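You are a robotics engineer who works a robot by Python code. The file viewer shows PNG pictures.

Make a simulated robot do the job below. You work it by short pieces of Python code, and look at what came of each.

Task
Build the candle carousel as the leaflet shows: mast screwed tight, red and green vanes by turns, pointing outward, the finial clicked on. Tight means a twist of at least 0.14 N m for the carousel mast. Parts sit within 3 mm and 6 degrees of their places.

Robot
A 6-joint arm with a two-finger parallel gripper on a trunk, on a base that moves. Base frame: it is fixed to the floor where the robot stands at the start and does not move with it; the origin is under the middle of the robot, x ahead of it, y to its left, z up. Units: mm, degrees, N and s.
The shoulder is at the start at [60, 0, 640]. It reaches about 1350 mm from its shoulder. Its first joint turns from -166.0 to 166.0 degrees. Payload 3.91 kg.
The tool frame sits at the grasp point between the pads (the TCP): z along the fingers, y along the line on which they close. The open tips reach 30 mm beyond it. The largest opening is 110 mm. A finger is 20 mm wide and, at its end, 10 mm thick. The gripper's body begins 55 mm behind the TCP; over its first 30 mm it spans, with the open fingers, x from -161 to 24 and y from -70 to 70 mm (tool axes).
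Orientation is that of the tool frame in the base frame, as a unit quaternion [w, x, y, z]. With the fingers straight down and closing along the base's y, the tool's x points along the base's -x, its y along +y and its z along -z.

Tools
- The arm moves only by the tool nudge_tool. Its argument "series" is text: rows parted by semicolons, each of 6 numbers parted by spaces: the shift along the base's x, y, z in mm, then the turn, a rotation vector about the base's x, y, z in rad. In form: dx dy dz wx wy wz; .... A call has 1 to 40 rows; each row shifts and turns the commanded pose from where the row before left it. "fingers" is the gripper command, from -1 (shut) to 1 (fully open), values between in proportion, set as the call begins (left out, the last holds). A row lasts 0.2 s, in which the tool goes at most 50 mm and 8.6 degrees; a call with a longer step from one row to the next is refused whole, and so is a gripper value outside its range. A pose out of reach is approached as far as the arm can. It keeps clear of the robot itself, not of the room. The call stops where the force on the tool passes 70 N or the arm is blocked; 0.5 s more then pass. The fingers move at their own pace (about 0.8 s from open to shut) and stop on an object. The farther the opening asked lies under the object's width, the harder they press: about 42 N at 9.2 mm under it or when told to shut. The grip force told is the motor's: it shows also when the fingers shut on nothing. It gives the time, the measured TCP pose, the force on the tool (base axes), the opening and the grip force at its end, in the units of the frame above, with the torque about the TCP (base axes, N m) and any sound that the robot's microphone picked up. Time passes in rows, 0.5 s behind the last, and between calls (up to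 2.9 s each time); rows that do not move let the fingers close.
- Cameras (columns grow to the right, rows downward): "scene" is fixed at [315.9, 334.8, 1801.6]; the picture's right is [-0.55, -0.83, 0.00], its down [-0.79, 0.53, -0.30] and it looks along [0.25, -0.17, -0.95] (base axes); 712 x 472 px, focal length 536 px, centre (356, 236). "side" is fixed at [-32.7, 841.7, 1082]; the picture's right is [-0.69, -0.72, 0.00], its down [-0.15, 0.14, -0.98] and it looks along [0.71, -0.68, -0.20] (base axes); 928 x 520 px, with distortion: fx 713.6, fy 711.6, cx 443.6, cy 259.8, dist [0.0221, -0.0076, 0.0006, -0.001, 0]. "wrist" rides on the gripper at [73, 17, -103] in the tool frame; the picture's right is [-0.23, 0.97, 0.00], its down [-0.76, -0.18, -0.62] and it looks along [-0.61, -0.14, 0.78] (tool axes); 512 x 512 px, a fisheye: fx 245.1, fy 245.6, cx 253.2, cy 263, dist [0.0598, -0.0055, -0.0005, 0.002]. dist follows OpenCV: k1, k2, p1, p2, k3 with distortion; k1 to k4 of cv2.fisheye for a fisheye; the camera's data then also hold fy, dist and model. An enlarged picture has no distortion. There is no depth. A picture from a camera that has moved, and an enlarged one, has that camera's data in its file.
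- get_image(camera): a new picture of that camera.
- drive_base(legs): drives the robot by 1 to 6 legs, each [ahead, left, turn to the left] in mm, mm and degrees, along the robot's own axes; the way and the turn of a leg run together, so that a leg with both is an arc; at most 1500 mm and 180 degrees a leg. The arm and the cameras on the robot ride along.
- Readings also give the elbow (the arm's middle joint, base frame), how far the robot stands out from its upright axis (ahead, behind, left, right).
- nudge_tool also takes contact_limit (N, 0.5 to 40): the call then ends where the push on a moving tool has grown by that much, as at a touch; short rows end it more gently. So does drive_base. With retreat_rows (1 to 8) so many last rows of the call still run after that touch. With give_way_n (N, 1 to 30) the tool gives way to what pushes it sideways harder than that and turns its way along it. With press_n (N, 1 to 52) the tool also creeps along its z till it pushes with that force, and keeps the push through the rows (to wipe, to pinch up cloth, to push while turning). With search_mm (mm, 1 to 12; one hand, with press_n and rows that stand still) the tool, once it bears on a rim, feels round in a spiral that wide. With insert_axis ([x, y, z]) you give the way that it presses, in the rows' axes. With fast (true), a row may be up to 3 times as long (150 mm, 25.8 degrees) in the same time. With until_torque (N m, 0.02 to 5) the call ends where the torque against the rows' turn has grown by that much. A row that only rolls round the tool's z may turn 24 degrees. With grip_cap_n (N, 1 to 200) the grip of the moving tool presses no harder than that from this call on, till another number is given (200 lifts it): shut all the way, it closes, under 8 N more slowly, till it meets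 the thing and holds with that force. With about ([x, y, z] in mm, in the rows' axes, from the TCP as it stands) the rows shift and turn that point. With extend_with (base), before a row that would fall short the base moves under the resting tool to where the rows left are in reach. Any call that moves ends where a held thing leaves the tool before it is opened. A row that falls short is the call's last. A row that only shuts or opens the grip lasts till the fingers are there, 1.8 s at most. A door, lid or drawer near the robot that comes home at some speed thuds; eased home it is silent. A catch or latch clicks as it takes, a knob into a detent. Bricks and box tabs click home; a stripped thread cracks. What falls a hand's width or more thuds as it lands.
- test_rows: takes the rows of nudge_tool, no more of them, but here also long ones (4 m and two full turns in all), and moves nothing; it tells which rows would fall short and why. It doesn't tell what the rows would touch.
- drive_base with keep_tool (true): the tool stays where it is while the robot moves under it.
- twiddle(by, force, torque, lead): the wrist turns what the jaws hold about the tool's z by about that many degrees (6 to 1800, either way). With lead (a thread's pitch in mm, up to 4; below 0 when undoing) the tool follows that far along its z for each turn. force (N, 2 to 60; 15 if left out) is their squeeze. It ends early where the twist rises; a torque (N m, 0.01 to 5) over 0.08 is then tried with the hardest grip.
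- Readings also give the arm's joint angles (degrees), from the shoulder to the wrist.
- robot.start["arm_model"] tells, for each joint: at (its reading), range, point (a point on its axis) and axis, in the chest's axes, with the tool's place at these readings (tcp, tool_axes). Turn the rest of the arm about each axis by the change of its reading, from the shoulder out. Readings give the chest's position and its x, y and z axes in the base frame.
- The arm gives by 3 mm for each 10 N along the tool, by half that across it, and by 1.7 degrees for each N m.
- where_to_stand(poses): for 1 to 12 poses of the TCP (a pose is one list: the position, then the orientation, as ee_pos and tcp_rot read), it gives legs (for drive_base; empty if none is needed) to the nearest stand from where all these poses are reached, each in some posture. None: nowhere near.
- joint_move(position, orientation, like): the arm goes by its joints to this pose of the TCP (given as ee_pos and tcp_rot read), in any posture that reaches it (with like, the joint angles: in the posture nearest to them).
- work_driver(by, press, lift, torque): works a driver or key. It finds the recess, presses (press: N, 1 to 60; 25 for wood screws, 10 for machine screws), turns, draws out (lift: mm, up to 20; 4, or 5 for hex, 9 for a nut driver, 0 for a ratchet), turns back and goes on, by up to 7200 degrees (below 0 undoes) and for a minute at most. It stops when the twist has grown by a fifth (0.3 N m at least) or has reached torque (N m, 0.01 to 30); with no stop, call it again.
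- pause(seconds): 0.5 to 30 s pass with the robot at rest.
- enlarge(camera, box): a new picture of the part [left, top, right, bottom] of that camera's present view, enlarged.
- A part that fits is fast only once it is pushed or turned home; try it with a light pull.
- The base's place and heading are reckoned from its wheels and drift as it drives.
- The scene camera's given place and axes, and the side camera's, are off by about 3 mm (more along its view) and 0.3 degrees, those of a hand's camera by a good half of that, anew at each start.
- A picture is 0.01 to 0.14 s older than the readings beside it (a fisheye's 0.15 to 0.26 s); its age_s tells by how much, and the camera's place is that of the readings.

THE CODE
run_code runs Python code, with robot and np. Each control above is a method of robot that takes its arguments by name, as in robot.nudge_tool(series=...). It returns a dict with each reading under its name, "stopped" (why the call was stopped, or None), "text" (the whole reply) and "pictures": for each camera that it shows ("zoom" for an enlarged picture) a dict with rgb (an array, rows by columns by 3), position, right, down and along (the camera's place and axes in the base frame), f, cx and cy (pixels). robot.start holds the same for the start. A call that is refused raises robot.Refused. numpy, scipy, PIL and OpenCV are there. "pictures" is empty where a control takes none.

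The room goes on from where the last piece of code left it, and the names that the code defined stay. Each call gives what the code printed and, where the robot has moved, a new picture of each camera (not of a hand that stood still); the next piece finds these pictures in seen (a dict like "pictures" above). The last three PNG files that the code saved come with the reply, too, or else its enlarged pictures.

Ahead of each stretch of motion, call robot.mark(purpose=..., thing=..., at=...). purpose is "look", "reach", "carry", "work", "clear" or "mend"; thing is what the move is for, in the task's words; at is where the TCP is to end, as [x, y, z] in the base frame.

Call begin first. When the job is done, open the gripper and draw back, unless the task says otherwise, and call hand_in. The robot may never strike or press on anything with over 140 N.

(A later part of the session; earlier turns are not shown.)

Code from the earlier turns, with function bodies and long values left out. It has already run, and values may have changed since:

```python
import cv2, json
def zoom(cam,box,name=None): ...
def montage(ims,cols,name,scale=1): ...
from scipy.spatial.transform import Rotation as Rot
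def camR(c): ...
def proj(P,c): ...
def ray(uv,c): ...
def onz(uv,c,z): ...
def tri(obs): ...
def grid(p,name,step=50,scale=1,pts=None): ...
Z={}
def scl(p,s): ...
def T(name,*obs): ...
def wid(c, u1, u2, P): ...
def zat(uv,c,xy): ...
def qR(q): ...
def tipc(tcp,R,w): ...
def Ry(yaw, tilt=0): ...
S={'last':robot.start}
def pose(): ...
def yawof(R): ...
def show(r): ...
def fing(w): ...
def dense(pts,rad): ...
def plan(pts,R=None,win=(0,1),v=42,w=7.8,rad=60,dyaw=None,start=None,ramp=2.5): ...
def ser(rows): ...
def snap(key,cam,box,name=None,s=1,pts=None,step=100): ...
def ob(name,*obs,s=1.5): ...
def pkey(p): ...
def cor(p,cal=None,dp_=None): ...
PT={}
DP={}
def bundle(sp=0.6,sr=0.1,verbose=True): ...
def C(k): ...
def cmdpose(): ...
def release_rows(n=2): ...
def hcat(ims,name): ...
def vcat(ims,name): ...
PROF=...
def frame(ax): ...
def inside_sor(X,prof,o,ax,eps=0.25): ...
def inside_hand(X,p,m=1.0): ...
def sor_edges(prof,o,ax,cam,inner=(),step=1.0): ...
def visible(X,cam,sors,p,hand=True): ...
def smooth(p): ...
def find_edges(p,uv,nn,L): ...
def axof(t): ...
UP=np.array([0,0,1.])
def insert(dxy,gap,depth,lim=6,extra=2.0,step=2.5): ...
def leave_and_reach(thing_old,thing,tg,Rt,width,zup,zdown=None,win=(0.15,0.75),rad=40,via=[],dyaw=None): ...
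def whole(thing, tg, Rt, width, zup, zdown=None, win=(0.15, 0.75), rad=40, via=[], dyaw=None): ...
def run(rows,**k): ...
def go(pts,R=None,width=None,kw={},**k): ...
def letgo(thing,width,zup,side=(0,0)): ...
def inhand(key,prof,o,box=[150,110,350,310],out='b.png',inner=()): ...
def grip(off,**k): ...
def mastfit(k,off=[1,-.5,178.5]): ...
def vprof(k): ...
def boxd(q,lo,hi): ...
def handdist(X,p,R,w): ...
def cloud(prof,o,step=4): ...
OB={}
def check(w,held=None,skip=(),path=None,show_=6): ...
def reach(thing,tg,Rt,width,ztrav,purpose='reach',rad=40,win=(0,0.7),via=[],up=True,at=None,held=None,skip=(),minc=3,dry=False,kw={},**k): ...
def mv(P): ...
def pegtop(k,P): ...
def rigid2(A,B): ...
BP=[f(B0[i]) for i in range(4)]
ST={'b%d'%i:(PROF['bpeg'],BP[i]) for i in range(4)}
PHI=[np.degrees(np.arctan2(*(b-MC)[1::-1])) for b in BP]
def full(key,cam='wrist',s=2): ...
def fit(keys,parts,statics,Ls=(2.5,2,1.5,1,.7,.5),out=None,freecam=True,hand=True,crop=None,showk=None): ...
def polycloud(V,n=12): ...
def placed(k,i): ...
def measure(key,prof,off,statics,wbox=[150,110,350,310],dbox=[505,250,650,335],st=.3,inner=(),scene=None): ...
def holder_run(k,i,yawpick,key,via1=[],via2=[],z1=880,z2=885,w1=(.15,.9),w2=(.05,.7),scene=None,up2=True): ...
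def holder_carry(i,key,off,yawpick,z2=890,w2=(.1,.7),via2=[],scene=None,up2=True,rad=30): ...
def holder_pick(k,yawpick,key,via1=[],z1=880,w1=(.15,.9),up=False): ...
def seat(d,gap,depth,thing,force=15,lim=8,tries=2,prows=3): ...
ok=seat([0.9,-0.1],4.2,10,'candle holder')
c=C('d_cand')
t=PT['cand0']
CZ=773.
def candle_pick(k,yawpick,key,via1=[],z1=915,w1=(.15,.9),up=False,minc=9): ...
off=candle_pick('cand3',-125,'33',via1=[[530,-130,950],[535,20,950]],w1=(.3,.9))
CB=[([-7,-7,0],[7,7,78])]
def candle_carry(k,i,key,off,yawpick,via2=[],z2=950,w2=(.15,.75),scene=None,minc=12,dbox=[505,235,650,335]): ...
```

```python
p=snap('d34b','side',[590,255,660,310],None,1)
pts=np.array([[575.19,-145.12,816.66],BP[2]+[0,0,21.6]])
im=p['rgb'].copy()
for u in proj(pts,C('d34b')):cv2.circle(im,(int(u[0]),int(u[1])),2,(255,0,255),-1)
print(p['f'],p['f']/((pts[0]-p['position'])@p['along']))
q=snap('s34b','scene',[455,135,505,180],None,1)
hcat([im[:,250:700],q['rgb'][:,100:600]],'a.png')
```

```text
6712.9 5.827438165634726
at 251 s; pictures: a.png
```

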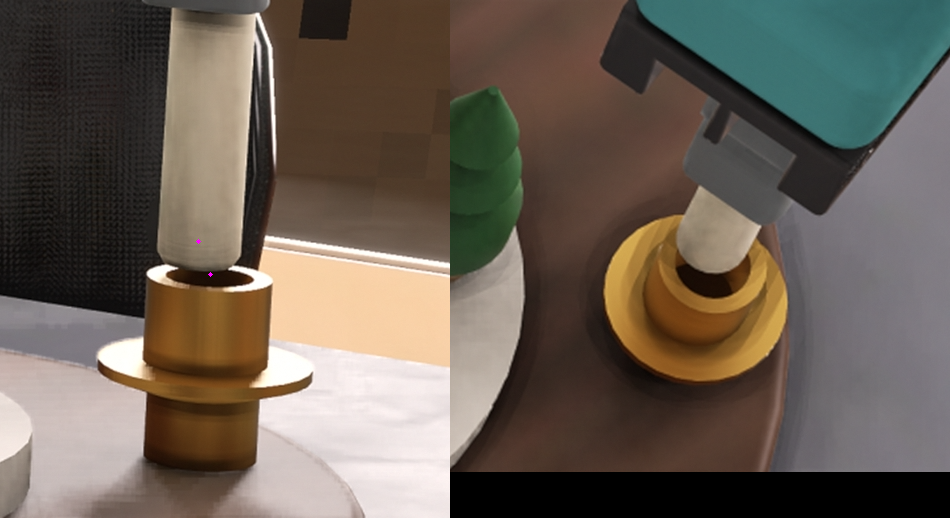

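```python
PROF['candle']=[(5.4,0),(6.9,2.2),(6.9,75.4),(1.8,85.7)];CZ=769.6
Z['s34b']=scl(Z['s34b'],1)
tcp,R=pose()
dpc,res_=fit(['w34','d34b','s34b','w34f'],[dict(prof=PROF['candle'],o=np.array([575.2,-145.1,813.4]),st=1)],list(ST.values()),out='a.png',showk=['w34','d34b','s34b'],crop=100,Ls=(1.5,1,.7))
top=BP[2]+[0,0,21.6];d=top-res_[0][0];print(dpc,res_,d)
def insert(dxy,gap,depth,lim=6,extra=2.0,step=2.5,rot=np.zeros(3),lever=np.zeros(3)):
    c=-np.cross(rot,lever)
    rows=[np.r_[dxy[0]+c[0],dxy[1]+c[1],-min(2.0,max(gap-2.5,0)),rot]]
    if gap<3.5 and np.hypot(*dxy[:2])>1.5: rows+=[np.zeros(6)]
    rest=gap+depth+extra+rows[0][2];n=int(np.ceil(rest/step))
    rows+=[[0,0,-rest/n,0,0,0]]*n
    return run(rows,contact_limit=lim)
def seat(d,gap,depth,thing,force=15,lim=8,tries=2,prows=3,tol=4,**k):
    z0=pose()[0][2]
    r=insert(d,gap,depth,lim,**k);sank=z0-pose()[0][2];print('sank',sank,'of',gap+depth)
    for _ in range(tries):
        F=np.array(r['force'][:2],float)
        if sank>gap+depth-tol or np.linalg.norm(F)<1.3:break
        r=insert(F/np.linalg.norm(F)*min(.8,.3*np.linalg.norm(F)),0,gap+depth-sank,lim);sank=z0-pose()[0][2];print('sank',sank)
    if sank>gap+depth-tol:
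        robot.mark(purpose='work',thing=thing,at=(pose()[0]-[0,0,.5]).tolist())
        r=run([np.zeros(6)]*prows,press_n=force);print('sank',z0-pose()[0][2]);return True
    return False
rot=np.cross(axof(res_[0][1]),UP)*.8
ok=seat(d[:2],-d[2],14,'candle',force=12,rot=rot,lever=np.array([0,0,-78.]),tol=5);print(ok)
snap('d35','side',[505,235,650,335],'b.png',1)
```

```text
[-1.09  0.04  0.16 -0.01  0.06 -0.08] [(array([ 574.6, -144.5,  812.9]), array([-0.38, -0.11]))] [-2.88  0.65 -1.25]
t 252.9 pos [571.4, -144.0, 873.1] yaw -162.3 z-axis [-0.006, -0.003, -1.0] F [-0.7, 0.4, -0.3] T [-0.03, 0.03, 0.02] w 12.9 gf 24.3 stop None
    joints allow a turn about the tool's z of: [20.0, -320.0]
    meas-cmd [ 1.28 -0.35 -2.18]
sank 17.899999999999977 of 15.247215394944078
t 253.6 pos [571.2, -144.1, 872.7] yaw -162.3 z-axis [-0.003, -0.005, -1.0] F [-1.2, 0.3, 12.0] T [-0.02, 0.04, 0.02] w 12.9 gf 24.6 stop None
    mean force: [-0.38, -0.96, 9.09] | joints allow a turn about the tool's z of: [20.0, -320.0]
sank 18.299999999999955
True
at 254 s; pictures: scene, wrist, side, a.png, b.png
```

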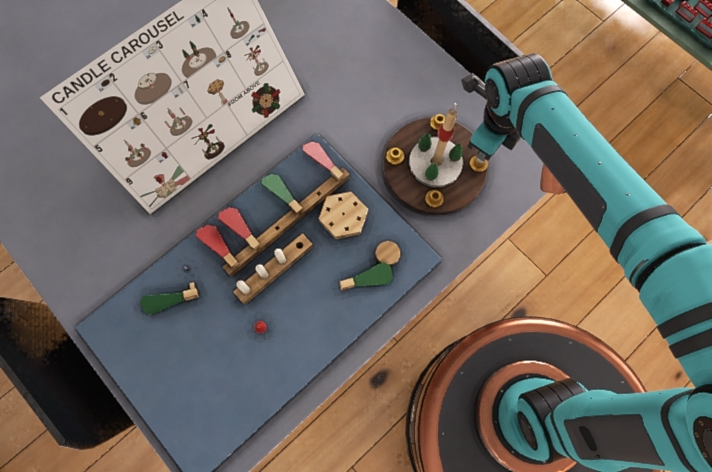

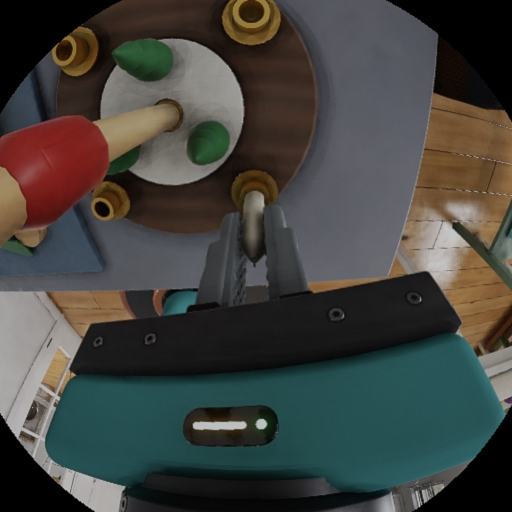

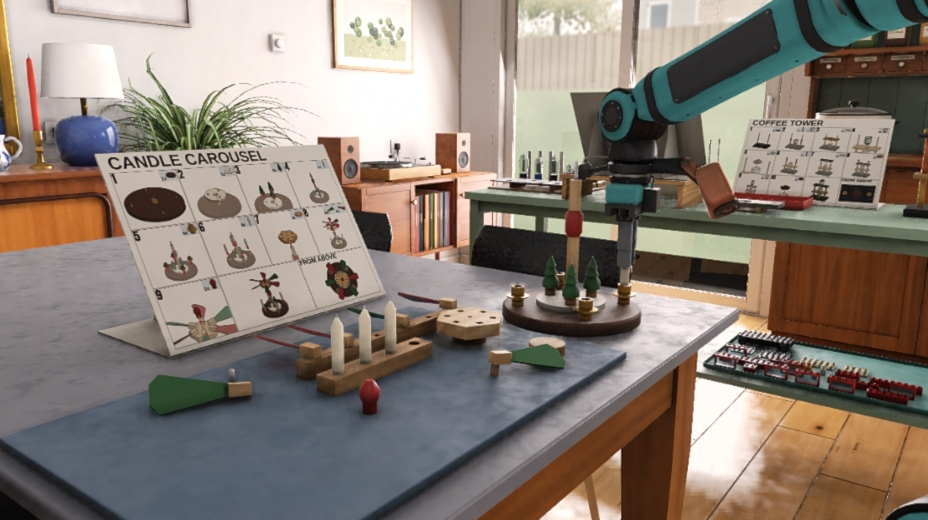

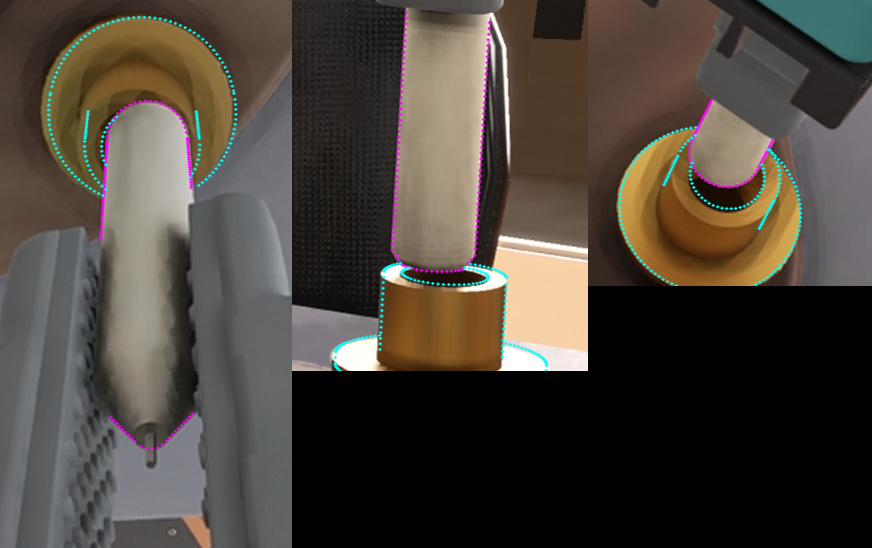

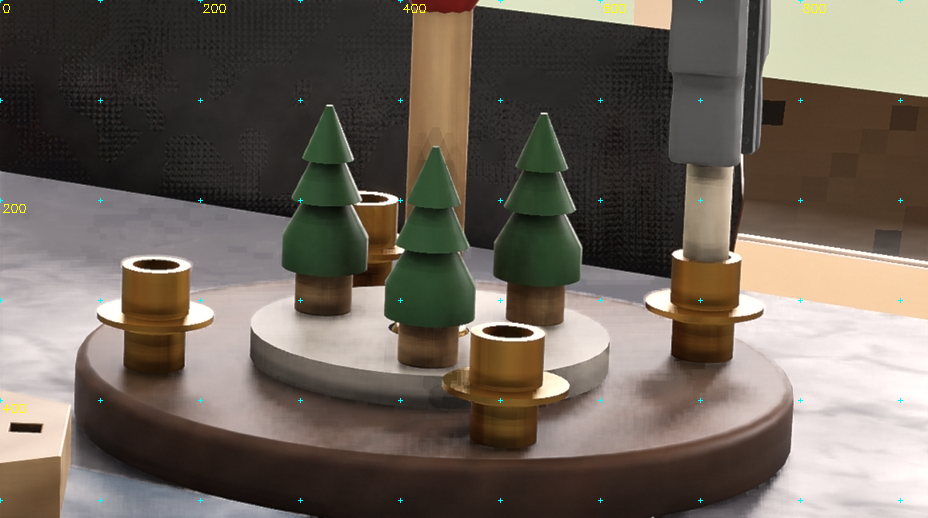

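```python
CB=[([-7,-7,0],[7,7,80])]
def candle_placed(i):
    o=BP[i]+[0,0,5.6];OB['C%d'%i]=cloud(PROF['candle']+[(.6,85.7),(.6,90.5)],o);ST['c%d'%i]=([(6.9,16.2)]+PROF['candle'][2:],o)
    ST['b%d'%i]=ST['b%d'%i][:2]
def candle_pick(k,yawpick,key,via1=[],z1=915,w1=(.15,.9),up=False,minc=9):
    t=PT[k];tg=np.array([t[0],t[1],849.5])
    r=reach('candle',tg,Ry(yawpick),None,z1,up=up,via=via1,skip=(k,),win=w1,dyaw=yawpick-yawof(pose()[1]),minc=minc)
    snap('w'+key,'wrist',[150,130,350,330],None,2)
    dpc,res_=fit(['w'+key],[dict(prof=[(6.9,21)]+PROF['candle'][2:],o=np.r_[t[:2],CZ],so=1.5,st=.3)],[],freecam=False,out='b.png',Ls=(4,3,2,1.5,1,.7))
    tcp,R=pose();off=R.inv().apply(res_[0][0]-tcp);print(res_,'in tool',off);assert abs(off[0])<4.5 and abs(off[1])<5;return off
def candle_carry(k,i,key,off,yawpick,via2=[],z2=950,w2=(.15,.75),scene=None,minc=12,dbox=[505,235,650,335]):
    tcp,R=pose()
    r=run([np.r_[R.apply([0,.75*off[1],0]),0,0,0]]+[np.zeros(6)]*2,fingers=-1,grip_cap_n=25);assert 10<r['width']<16;del OB[k]
    off=np.array([off[0]+1,0,pose()[0][2]+.6-CZ]);Rt=Ry(PHI[i]-33);top=BP[i]+[0,0,21.6];tg=top+[0,0,7]-Rt.apply(off)
    r=reach('candle',tg,Rt,None,z2,'carry',at=tg-[0,0,23],held=CB,win=w2,via=via2,dyaw=PHI[i]-33-yawpick,rad=40,minc=minc,skip=('H%d'%i,));print(tg)
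    o=measure(key,'candle',off,list(ST.values()),scene=scene,st=1,dbox=dbox);d=top-o;print('to go',d);return d
candle_placed(2)
r=letgo('candle',28,932)
off=candle_pick('cand2',-100,'36p',via1=[[530,-130,955],[535,20,955]],w1=(.3,.9))
d=candle_carry('cand2',1,'36',off,-100,via2=[[745,-20,950]],scene=[385,90,485,190],w2=(.15,.6))
```

```text
t 255.1 pos [570.0, -143.7, 932.5] yaw -162.3 z-axis [-0.005, -0.005, -1.0] F [0.2, 0.2, 0.3] T [-0.02, 0.03, -0.04] w 27.8 gf 0.0 stop None
    joints allow a turn about the tool's z of: [20.0, -320.0]
    meas-cmd [-1.2  0.4  0.5]
clearance: C2/finger 21@0, cand1/finger 25@15, mast/camera 29@2, mast/body 40@0, cand1/carriage 42@15, cand1/body 46@15 rows 16
t 259.5 pos [621.1, 300.5, 849.3] yaw -100.1 z-axis [-0.001, 0.004, -1.0] F [0.4, 0.3, 0.2] T [0.02, -0.01, -0.02] w 27.8 gf 0.0 stop None
    joints allow a turn about the tool's z of: [40.0, -300.0]
    meas-cmd [-0.46 -1.85  0.8 ]
[(array([623.41, 300.38, 770.56]), array([-0.07, -0.12]))] in tool [-0.04  2.44 78.74]
t 260.7 pos [622.9, 300.5, 849.3] yaw -100.1 z-axis [0.0, 0.006, -1.0] F [0.4, 1.1, 1.2] T [0.03, 0.05, 0.0] w 12.8 gf 25.0 stop None
    mean force: [0.28, -0.37, 0.93] | joints allow a turn about the tool's z of: [40.0, -300.0]
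    meas-cmd [-0.28 -0.79  0.8 ]
clearance: mast/body 19@13, cand1/finger 26@0, cand1/held 31@0, mast/camera 36@16, mast/housing 37@8, cand1/carriage 43@0 rows 17
t 265.3 pos [694.9, -132.9, 898.0] yaw -72.4 z-axis [0.001, 0.004, -1.0] F [0.2, 0.4, -0.1] T [-0.01, 0.03, 0.01] w 12.7 gf 24.9 stop None
    joints allow a turn about the tool's z of: [110.0, -230.0]
    meas-cmd [ 0.29 -0.28 -0.15]
[ 694.61 -132.62  899.15]
cam [ 1.69 -0.04  0.86 -0.01  0.08  0.11] part (array([ 694.97, -131.83,  818.88]), array([-0.36,  0.56])) in hand [ 1.23 -1.37 79.99]
to go [-0.65  0.13 -7.03]
at 265 s; pictures: scene, wrist, side, b.png, a.png
```

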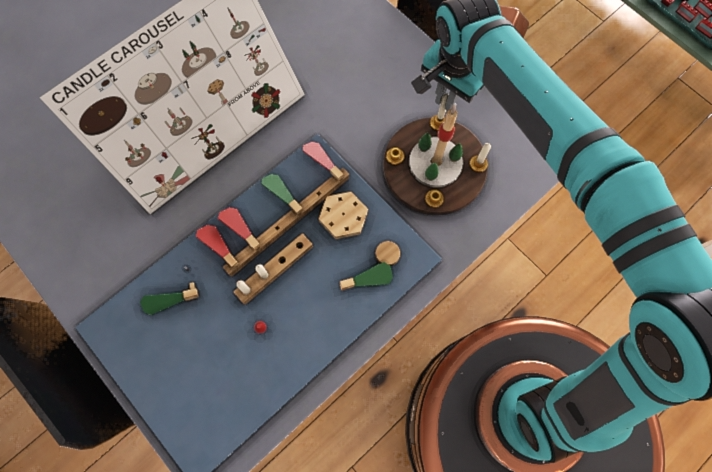

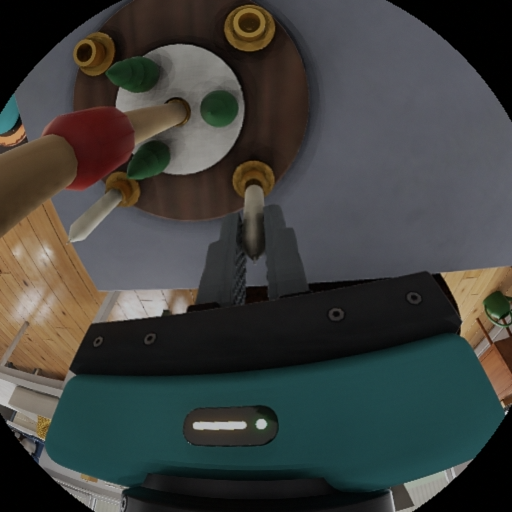

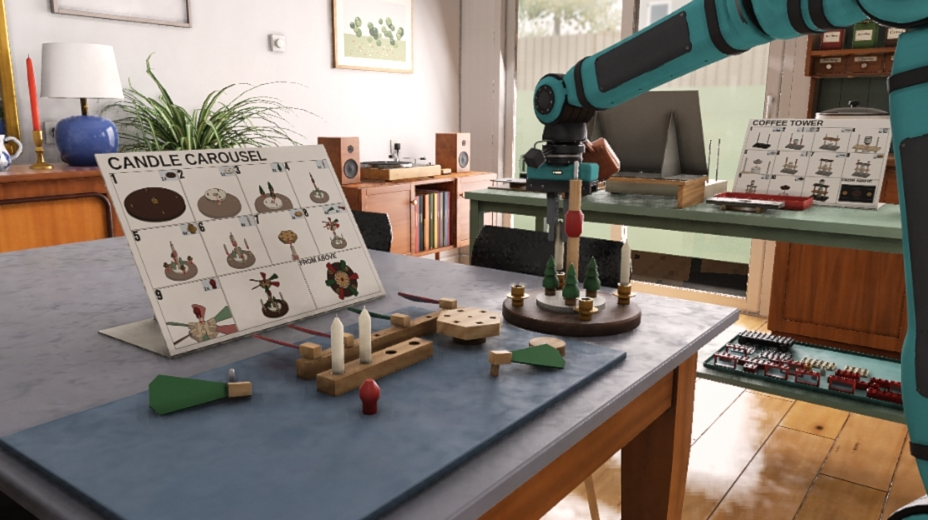

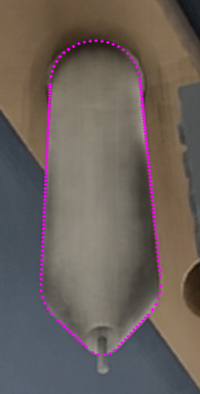

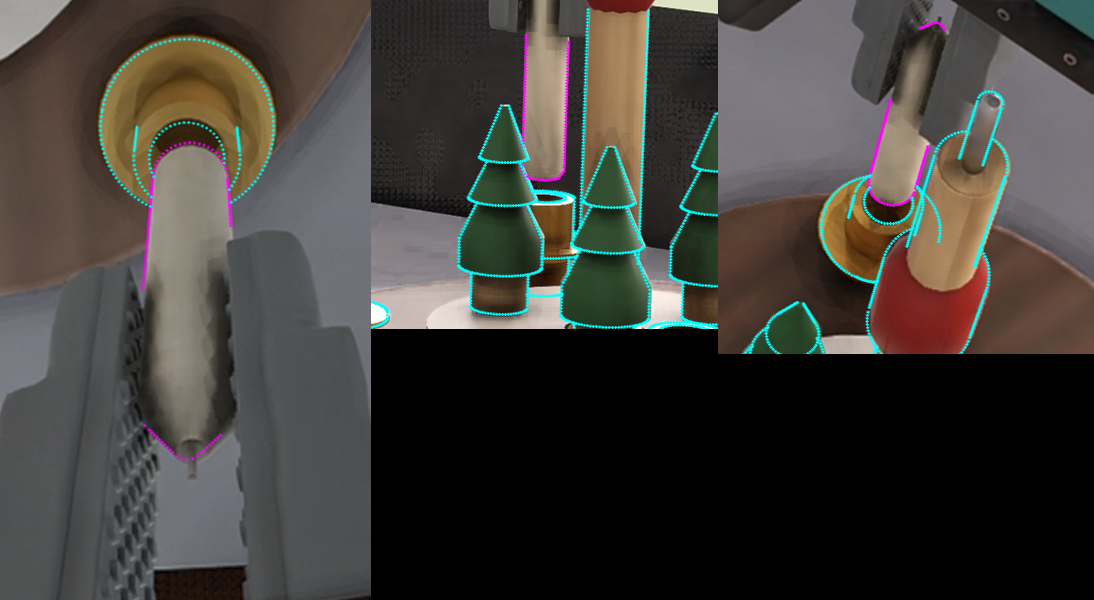

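```python
ok=seat(d[:2],-d[2],16,'candle',force=12,tol=4);print(ok)
if ok:
    candle_placed(1)
    r=letgo('candle',28,932)
    off=candle_pick('cand1',-20,'37p',via1=[[748,-90,945],[735,60,945]],w1=(.3,.9))
    d=candle_carry('cand1',0,'37',off,-20,z2=930,w2=(.15,.7),dbox=[480,235,625,335])
```

```text
t 267.8 pos [693.7, -131.9, 875.5] yaw -72.4 z-axis [0.001, 0.002, -1.0] F [0.0, -0.3, 7.4] T [0.0, 0.01, -0.02] w 12.7 gf 25.2 stop None
    joints allow a turn about the tool's z of: [110.0, -230.0]
    meas-cmd [-0.38  0.71  2.37]
sank 22.5 of 23.026883331748763
t 268.6 pos [693.8, -131.9, 875.5] yaw -72.4 z-axis [0.001, 0.002, -1.0] F [0.2, 0.3, 11.9] T [-0.01, 0.08, 0.01] w 12.7 gf 24.8 stop None
    mean force: [-0.8, -0.26, 9.97] | joints allow a turn about the tool's z of: [110.0, -230.0]
sank 22.5
True
t 270.1 pos [692.4, -131.8, 932.5] yaw -72.4 z-axis [-0.002, 0.001, -1.0] F [-0.1, 0.1, -0.6] T [-0.01, -0.01, 0.0] w 27.7 gf 0.1 stop None
    joints allow a turn about the tool's z of: [110.0, -230.0]
    meas-cmd [-1.4  0.1  0.5]
clearance: cand0/finger 9@15, C1/finger 18@1, cand0/carriage 32@15, mast/body 33@2, mast/camera 42@0, cand0/body 43@15 rows 16
t 274.5 pos [615.1, 348.8, 848.2] yaw -20.0 z-axis [-0.002, -0.002, -1.0] F [0.2, -0.8, -0.7] T [0.02, -0.02, -0.02] w 27.7 gf 0.0 stop None
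    joints allow a turn about the tool's z of: [120.0, -220.0]
    meas-cmd [ 0.33  1.91 -0.3 ]
[(array([614.71, 348.05, 770.05]), array([-0.02, -0.01]))] in tool [-0.01 -0.66 78.15]
t 275.8 pos [615.9, 347.0, 848.4] yaw -20.0 z-axis [-0.004, -0.001, -1.0] F [-1.7, 0.4, 0.3] T [-0.05, 0.09, -0.01] w 12.9 gf 24.9 stop None
    mean force: [-0.45, -0.03, 0.68] | joints allow a turn about the tool's z of: [120.0, -220.0]
    meas-cmd [ 1.17 -0.19 -0.1 ]
clearance: cand0/finger 15@0, cand0/held 28@0, cand0/carriage 34@0, mast/camera 35@12, mast/body 40@12, g2/held 43@12 rows 13
t 279.4 pos [683.8, -8.7, 895.4] yaw 17.6 z-axis [0.002, 0.002, -1.0] F [-0.6, -0.3, -0.6] T [-0.04, -0.01, 0.02] w 12.9 gf 24.2 stop None
    joints allow a turn about the tool's z of: [190.0, -150.0]
    meas-cmd [ 0.68  0.13 -1.91]
[683.12  -8.83 898.31]
cam [ 0.77 -0.07  0.12 -0.12  0.    0.01] part (array([687.06,  -8.14, 813.63]), array([ 0.57, -1.11])) in hand [-2.37 -0.29 81.89]
to go [-4.88 -0.99 -1.72]
at 279 s; pictures: scene, wrist, side, b.png, a.png
```

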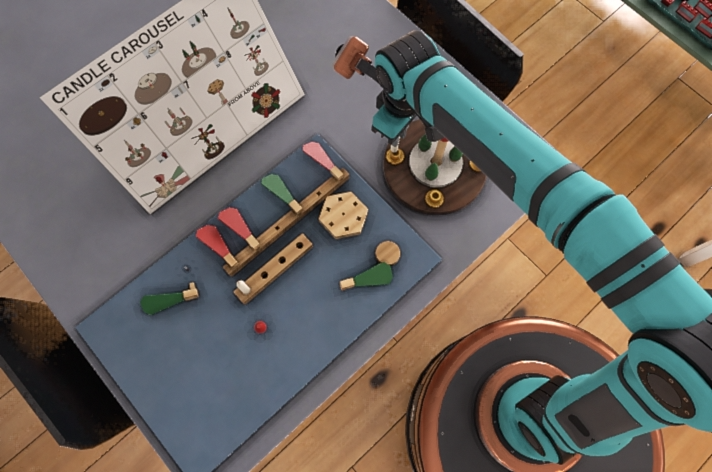

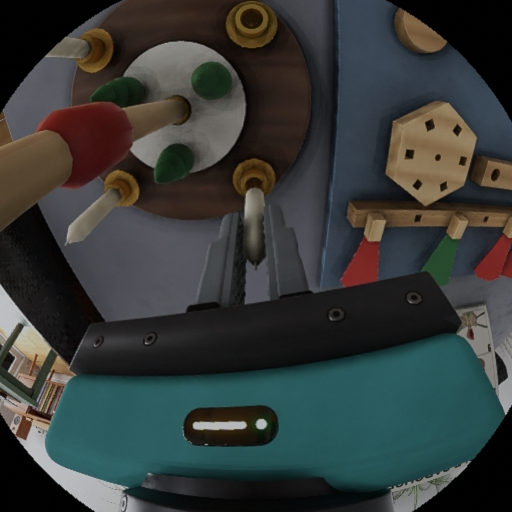

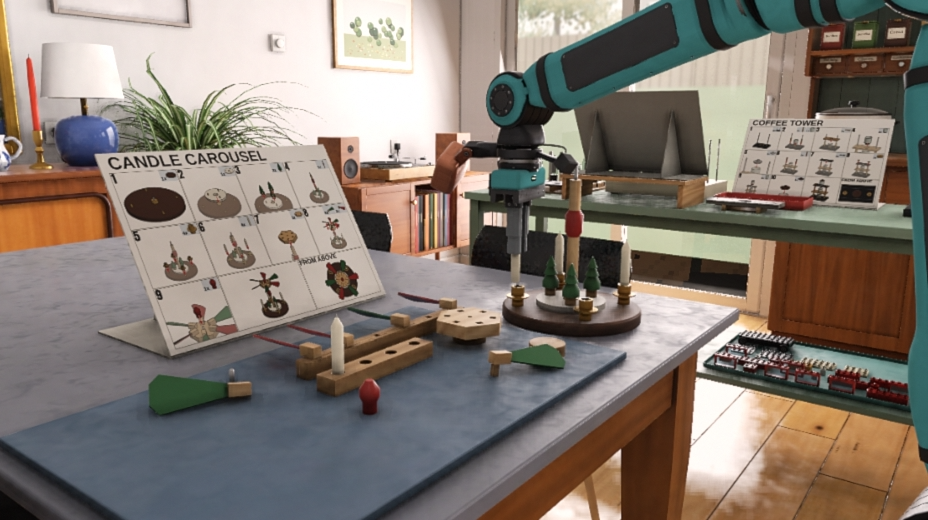

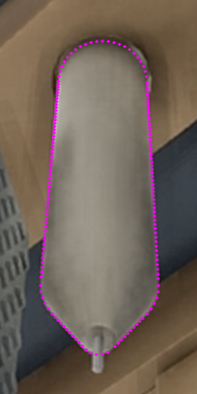

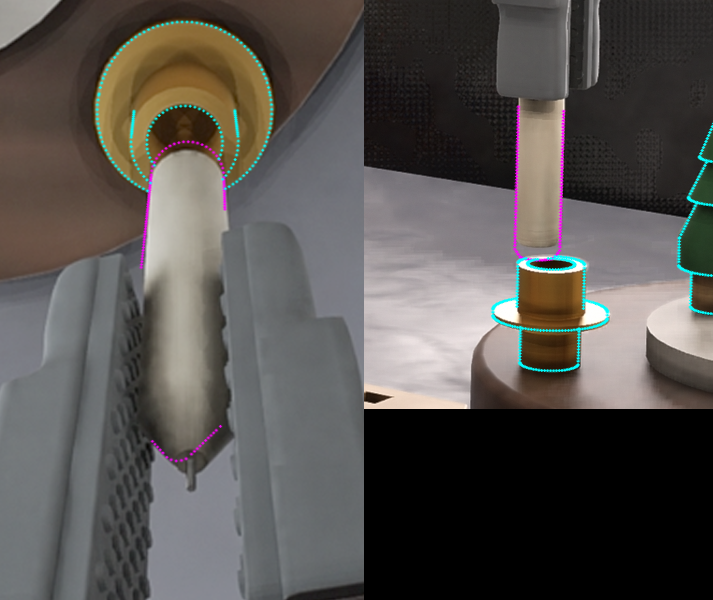

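```python
def refit(keys,prof,o,st=.5,so=1.5,Ls=(2,1.5,1,.7),inner=(),showk=None):
    tcp,R=pose()
    dpc,res_=fit(keys,[dict(prof=PROF[prof],o=np.array(o,float),st=st,so=so,inner=inner)],list(ST.values()),out='a.png',showk=showk or keys[:-1],crop=100,Ls=Ls)
    print('cam',dpc,'part',res_[0],'in hand',R.inv().apply(res_[0][0]-tcp-dpc[:3]));return res_[0][0]
snap('s37','scene',[370,115,430,175],None,1)
o=refit(['w37','d37','s37','w37f'],'candle',[686,-8,818]);d=BP[0]+[0,0,21.6]-o;print(d)
```

```text
cam [ 0.68  0.08  0.49 -0.08  0.01  0.05] part (array([686.79,  -8.1 , 817.56]), array([-0.07, -0.14])) in hand [-2.17 -0.34 78.34]
[-4.61 -1.03 -5.65]
at 279 s; pictures: a.png
```

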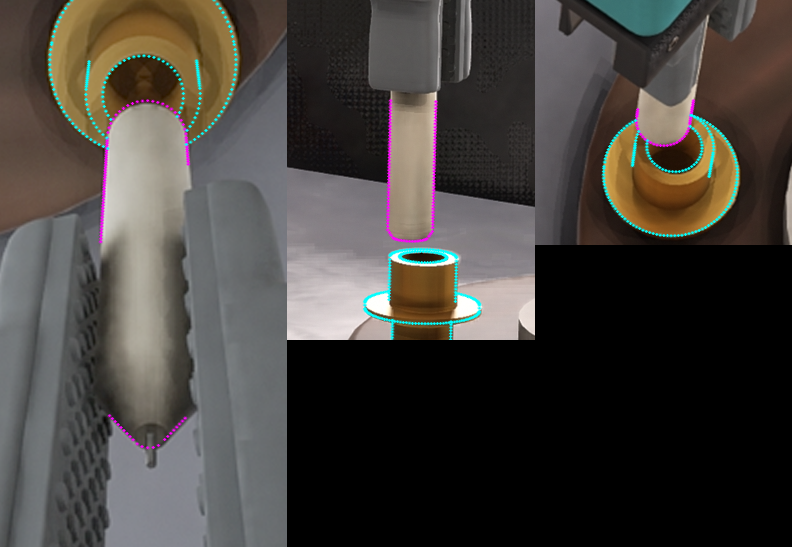

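```python
ok=seat(d[:2],-d[2],16,'candle',force=12,tol=4);print(ok)
if ok:
    candle_placed(0)
    r=letgo('candle',28,932)
    off=candle_pick('cand0',62,'38p',via1=[[672,60,940]],w1=(.2,.85))
    d=candle_carry('cand0',3,'38',off-[1.5,0,0],62,z2=925,w2=(.12,.7))
```

```text
t 281.7 pos [678.3, -10.0, 875.4] yaw 17.7 z-axis [0.006, 0.001, -1.0] F [1.4, 0.4, 3.2] T [-0.02, -0.12, 0.02] w 12.9 gf 24.2 stop None
    joints allow a turn about the tool's z of: [190.0, -150.0]
    meas-cmd [-0.48 -0.19  2.09]
sank 20.0 of 21.647339122580547
t 282.5 pos [678.2, -10.0, 875.3] yaw 17.7 z-axis [0.006, 0.003, -1.0] F [1.3, 0.4, 12.2] T [0.06, -0.11, 0.01] w 12.9 gf 25.0 stop None
    mean force: [0.83, -0.65, 8.86] | joints allow a turn about the tool's z of: [190.0, -150.0]
sank 20.100000000000023
True
t 284.0 pos [679.0, -11.5, 930.2] yaw 17.7 z-axis [0.006, 0.003, -1.0] F [0.1, -0.3, 0.3] T [-0.01, 0.0, -0.01] w 28.0 gf 0.0 stop None
    joints allow a turn about the tool's z of: [190.0, -150.0]
    meas-cmd [ 0.8 -1.5 -1.8]
clearance: C0/finger 17@1, mast/body 35@0, mast/camera 42@0, fin/finger 46@13, mast/finger 48@0, mast/flange 49@0 rows 14
t 287.9 pos [608.6, 390.7, 848.0] yaw 62.0 z-axis [-0.003, 0.001, -1.0] F [-0.4, 0.3, 0.5] T [-0.03, -0.01, 0.02] w 28.0 gf 0.1 stop None
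    joints allow a turn about the tool's z of: [200.0, -140.0]
    meas-cmd [ 0.09 -0.38 -0.5 ]
[(array([609.1 , 389.31, 769.87]), array([ 0.03, -0.06]))] in tool [ 0.94 -1.3  78.13]
t 289.2 pos [609.4, 389.9, 848.6] yaw 61.8 z-axis [-0.007, 0.0, -1.0] F [0.0, -0.4, 0.9] T [-0.02, 0.02, -0.02] w 13.1 gf 24.9 stop None
    mean force: [0.05, -0.17, 0.82] | joints allow a turn about the tool's z of: [200.0, -140.0]
    meas-cmd [-0.01 -0.57  0.1 ]
clearance: mast/camera 27@12, g0/held 28@14, g0/finger 33@14, mast/body 39@14, mast/flange 45@14, fin/finger 53@0 rows 15
t 293.0 pos [558.6, -22.0, 897.5] yaw 108.0 z-axis [0.007, 0.003, -1.0] F [0.2, -0.8, -0.4] T [-0.02, 0.03, -0.01] w 13.1 gf 24.7 stop None
    joints allow a turn about the tool's z of: [280.0, -60.0]
    meas-cmd [-0.87 -1.24  0.19]
[559.47 -20.76 898.31]
cam [ 0.13  0.68  0.1  -0.07 -0.11  0.12] part (array([560.03, -20.63, 818.21]), array([-0.32,  0.11])) in hand [-0.23 -0.88 79.4 ]
to go [-0.43 -0.55 -6.5 ]
at 293 s; pictures: scene, wrist, side, b.png, a.png
```

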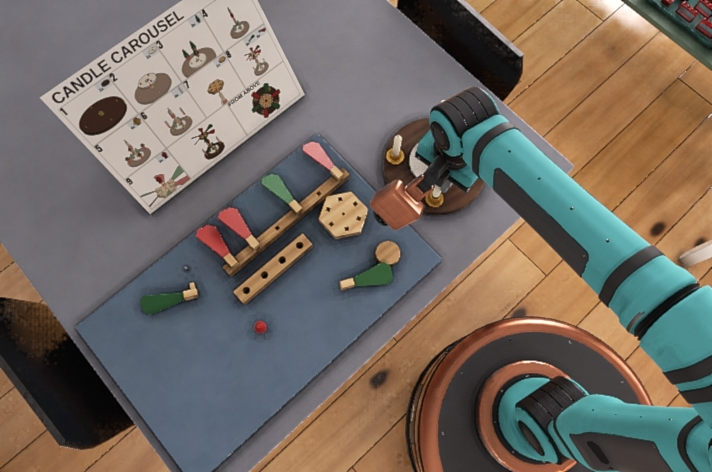

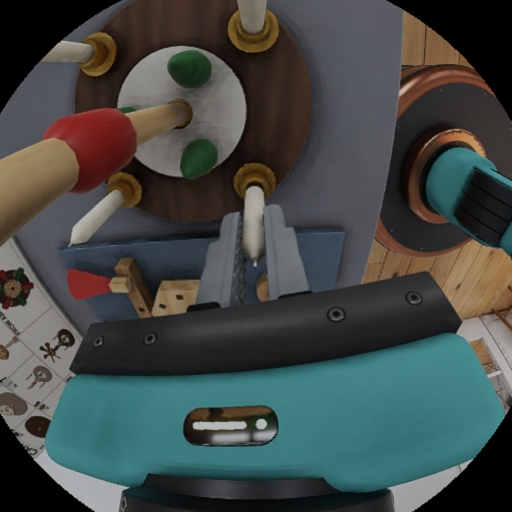

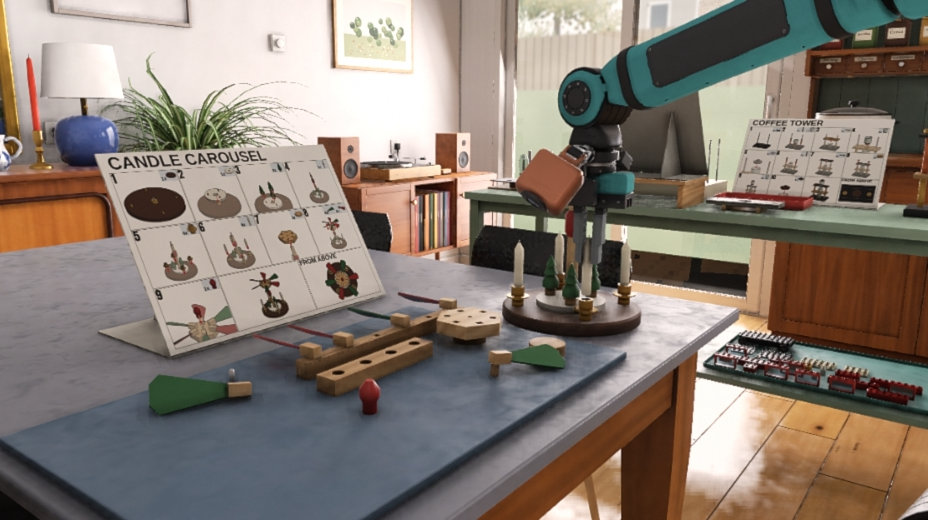

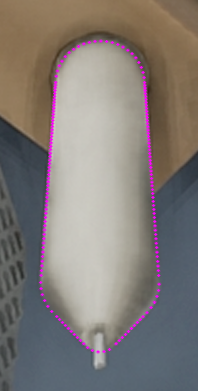

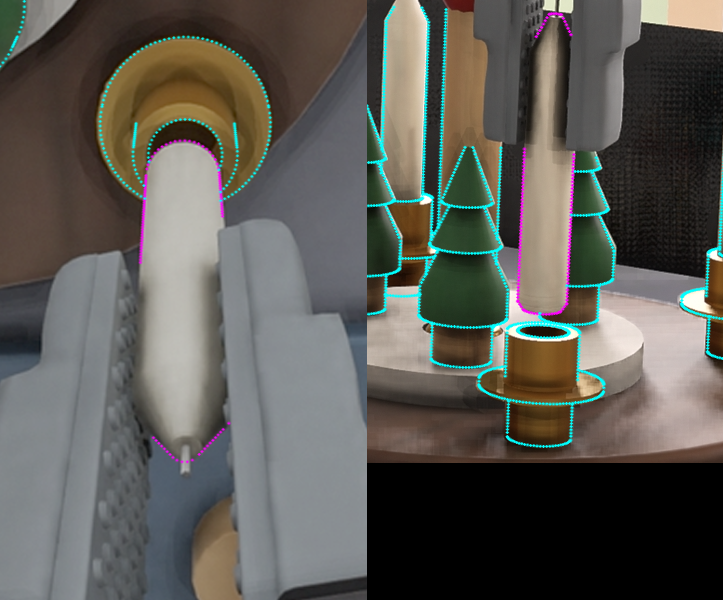

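```python
ok=seat(d[:2],-d[2],16,'candle',force=12,tol=4);print(ok)
if ok:candle_placed(3)
hc=PT['hub'];c=C('s_hub')
HV=np.array([onz(uv,c,hc[2]) for uv in [(563,398),(718,368),(825,476),(776,622),(618,655),(512,541)]]);print(HV-hc,np.linalg.norm(HV-hc,axis=1),np.degrees(np.arctan2(HV[:,1]-hc[1],HV[:,0]-hc[0])))
print([np.degrees(np.arctan2(*(PT['hh%d'%i]-hc)[1::-1])).round(1) for i in range(6)],[np.linalg.norm(PT['hh%d'%i]-hc).round(1) for i in range(6)])
cc=C('d_hub');print(zat((745,261),cc,HV[3]),zat((743,335),cc,HV[3]),zat((565,345),cc,hc))
sq=np.array([onz(uv,c,hc[2]) for uv in [(675,594),(702,589),(707,615),(679,620)]]);print(np.linalg.norm(sq-np.roll(sq,1,0),axis=1),np.linalg.norm(onz((659,508),c,hc[2])-onz((680,508),c,hc[2])))
grid(Z['w33v'],'a.png',100);grid(Z['w33r'],'b.png',100)
p=snap('d39','side',[250,295,405,385],'c.png',1)
```

```text
t 295.8 pos [559.2, -21.5, 875.2] yaw 108.0 z-axis [0.006, -0.002, -1.0] F [0.6, -1.8, 1.3] T [-0.12, -0.02, 0.0] w 13.1 gf 24.5 stop stopped in row 10: the force on the tool changed by as much as was asked; the commanded pose now lies on the row's line, as far along as the tool got
    joints allow a turn about the tool's z of: [280.0, -60.0] | stopped in row 10: the force on the tool changed by as much as was asked; the commanded pose now lies on the row's line, as far along as the tool got
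sank 22.299999999999955 of 22.497800291647195
t 296.6 pos [559.1, -21.5, 874.9] yaw 108.0 z-axis [0.009, -0.004, -1.0] F [-0.4, -1.6, 13.5] T [-0.13, -0.04, 0.0] w 13.1 gf 24.5 stop None
    mean force: [0.73, -2.41, 8.04] | joints allow a turn about the tool's z of: [280.0, -60.0]
sank 22.600000000000023
True
[[ 48.97   7.48   0.  ]
 [ 30.47 -38.36  -0.  ]
 [-18.04 -45.99   0.  ]
 [-49.17  -6.83   0.  ]
 [-31.19  39.12   0.  ]
 [ 17.87  46.19   0.  ]] [49.54 48.99 49.41 49.64 50.04 49.53] [   8.68  -51.54 -111.42 -172.09  128.56   68.85]
[np.float64(38.8), np.float64(-21.6), np.float64(-81.7), np.float64(-141.7), np.float64(158.6), np.float64(99.1)] [np.float64(31.9), np.float64(32.2), np.float64(31.9), np.float64(32.0), np.float64(32.1), np.float64(31.9)]
[582.6  144.94 803.35] [582.72 145.06 785.92] [632.02 152.02 773.61]
[8.49 8.43 8.55 8.71] 6.4926672980571505
at 297 s; pictures: scene, wrist, side, a.png, b.png, c.png
```

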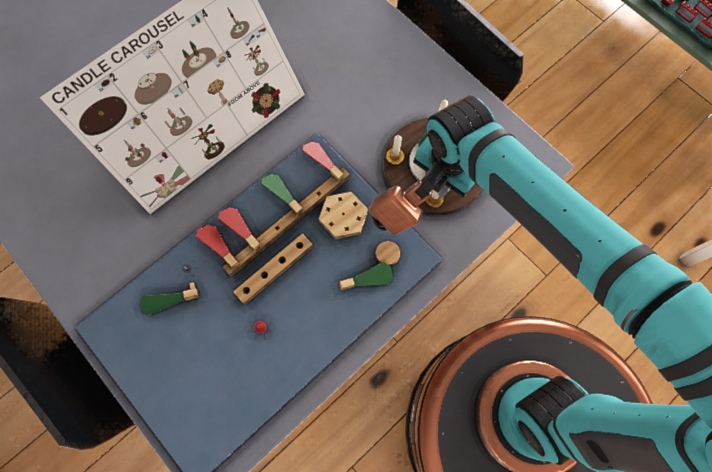

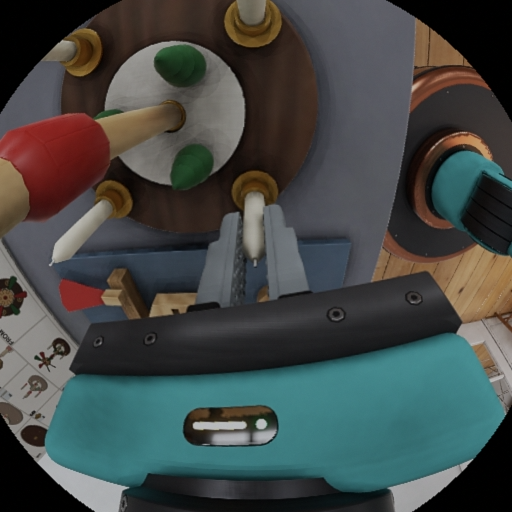

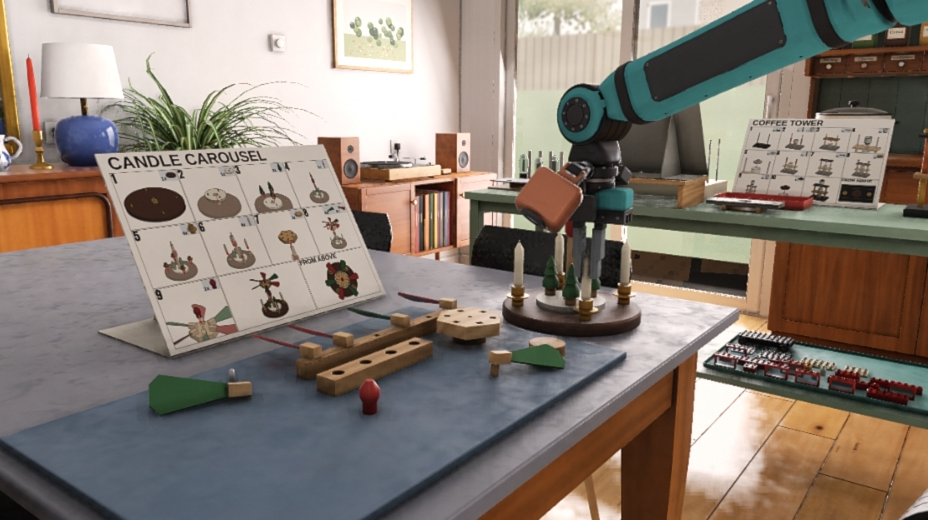

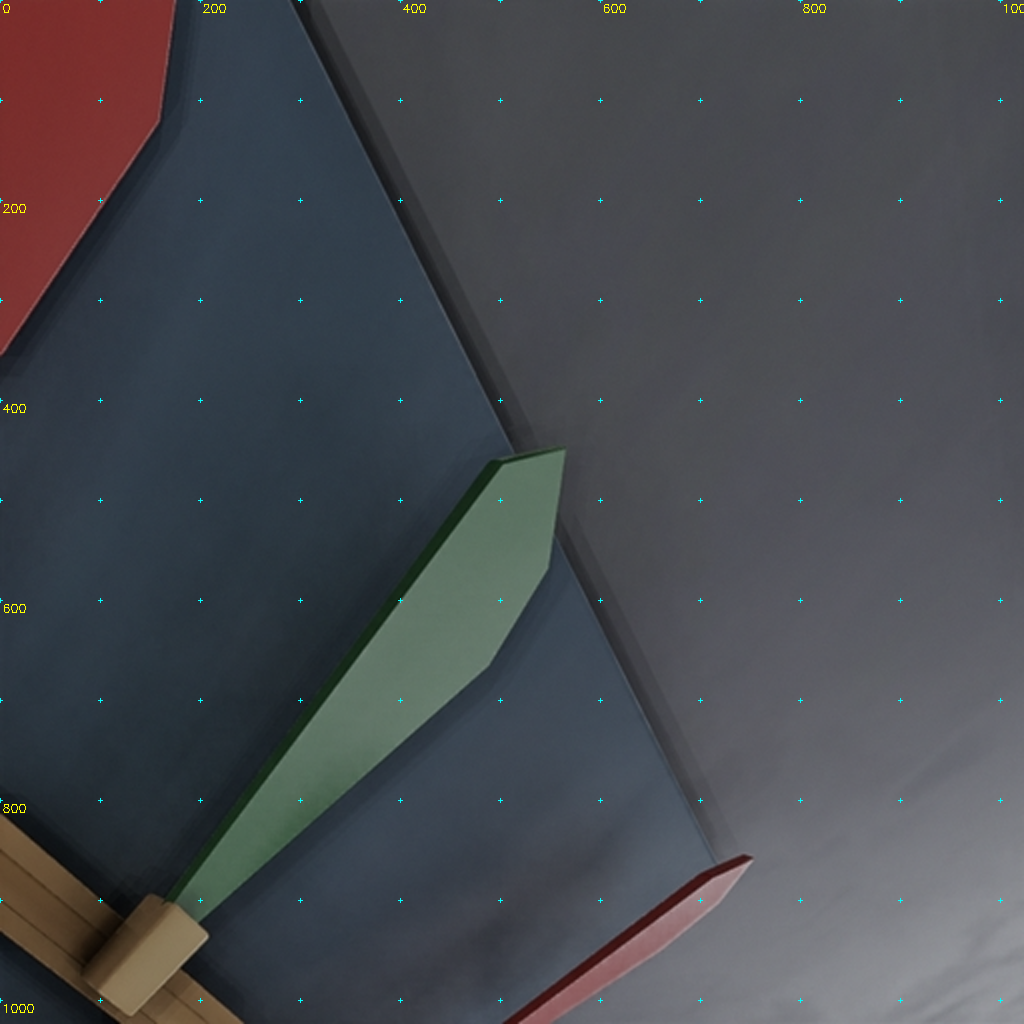

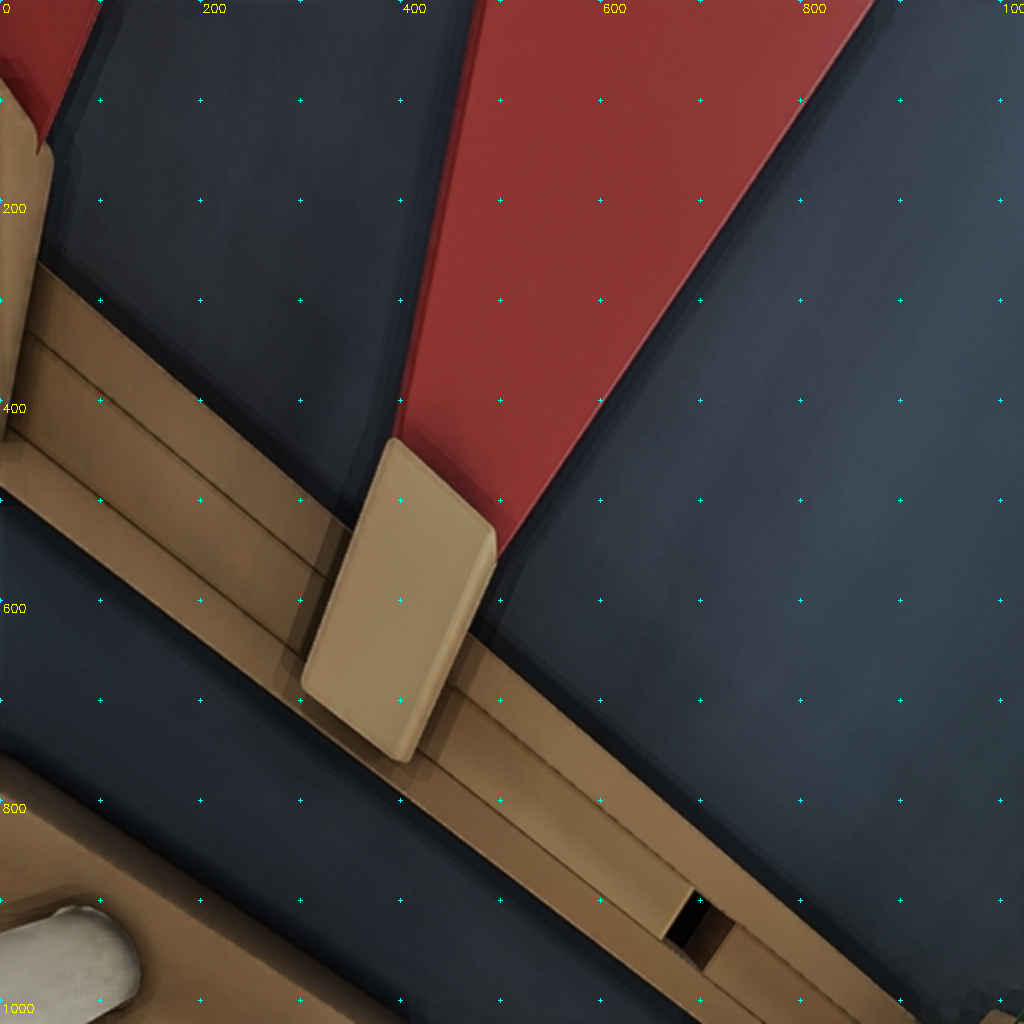

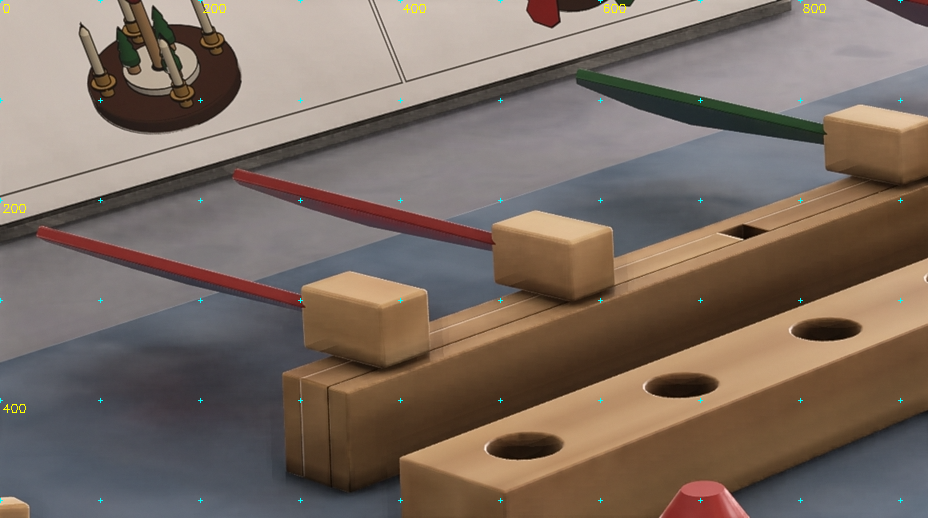

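```python
Z['w16b']['dp']=Z['w16c']['dp']=S['dp16']
def C(k):
    p=Z[k];return cor(p,None,p.get('dp',DP.get(pkey(p))))
def T2(*obs): 
    P,r=tri([(uv,C(k)) for k,uv in obs]);return P,r
top=[T2(('s_rack',a),('d39',b))[0] for a,b in [((358,524),(304,286)),((405,486),(348,272)),((472,563),(427,290)),((424,600),(383,305))]]
print(np.array(top),zat((383,368),C('d39'),top[3]))
h1=T2(('s_cand',(649,103)),('d_cand',(483,237)))[0];h2=T2(('s_hub',(510,377)),('d_hub',(320,223)))[0];u=(h2-h1)/2;print(h1,h2,u)
RH=[h1+u*k for k in(-2,-1,0,1,2,3)];ang=np.degrees(np.arctan2(u[1],u[0]))+90;print(ang,RH[0])
Rv=Rot.from_euler('z',ang,degrees=True)
print(Rv.inv().apply(np.array(top)-RH[0]))
for a,b in [((126,341),(850,856)),((138,297),(838,880)),((224,253),(788,877)),((288,262),(750,850))]:
    P,r_=T2(('s_rack',a),('w16c',b));print(Rv.inv().apply(P-RH[0]),r_)
print(Rv.inv().apply(T2(('s_rack',(138,297)),('d39',(39,228)))[0]-RH[0]))
for a,b,c_ in [((207,519),(141,178),(624,726)),((179,567),(84,238),(683,691)),((210,648),(87,368),(699,590)),((270,668),(152,419),(662,533))]: print('v1',T2(('s_v1',a),('d_v1',b),('w16b',c_)))
print('v1 peg',T2(('s_v1',(571,421)),('w16b',(215,641))),T2(('s_v1',(602,415)),('w16b',(180,632))))
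print('v1 block',T2(('s_v1',(528,503)),('d_v1',(554,233)),('w16b',(317,497))),T2(('s_v1',(630,482)),('d_v1',(695,231)),('w16b',(190,470))))
```

```text
[[683.86 394.21 806.2 ]
 [686.39 381.04 805.57]
 [661.41 377.48 806.7 ]
 [659.29 390.57 807.12]] [659.51 390.91 793.38]
[683.74 276.2  792.15] [700.37 167.27 791.94] [  8.31 -54.47  -0.11]
8.67867722388901 [667.11 385.13 792.37]
[[17.93  6.45 13.83]
 [18.44 -6.95 13.21]
 [-6.79 -6.7  14.34]
 [-6.91  6.56 14.75]]
[89.3  19.31 15.8 ] [0.04, 0.04]
[98.62 10.67 11.09] [0.31, 0.31]
[ 99.47 -11.27  -2.12] [0.21, 0.21]
[ 87.51 -21.24  -3.92] [0.28, 0.28]
[98.56 11.24 11.89]
v1 (array([702.82, 558.  , 806.1 ]), [0.67, 0.44, 0.59])
v1 (array([698.7 , 570.64, 799.45]), [0.65, 0.69, 0.83])
v1 (array([683.83, 577.45, 781.42]), [0.22, 0.53, 0.5])
v1 (array([674.37, 570.36, 772.82]), [0.94, 0.33, 1.13])
v1 peg (array([685.69, 477.78, 778.95]), [0.49, 0.49]) (array([683.57, 470.67, 777.06]), [0.24, 0.24])
v1 block (array([665.08, 497.05, 790.6 ]), [5.12, 1.33, 4.67]) (array([658.1 , 473.48, 786.35]), [3.96, 0.74, 3.62])
at 297 s; pictures: none, as the robot has not moved
```

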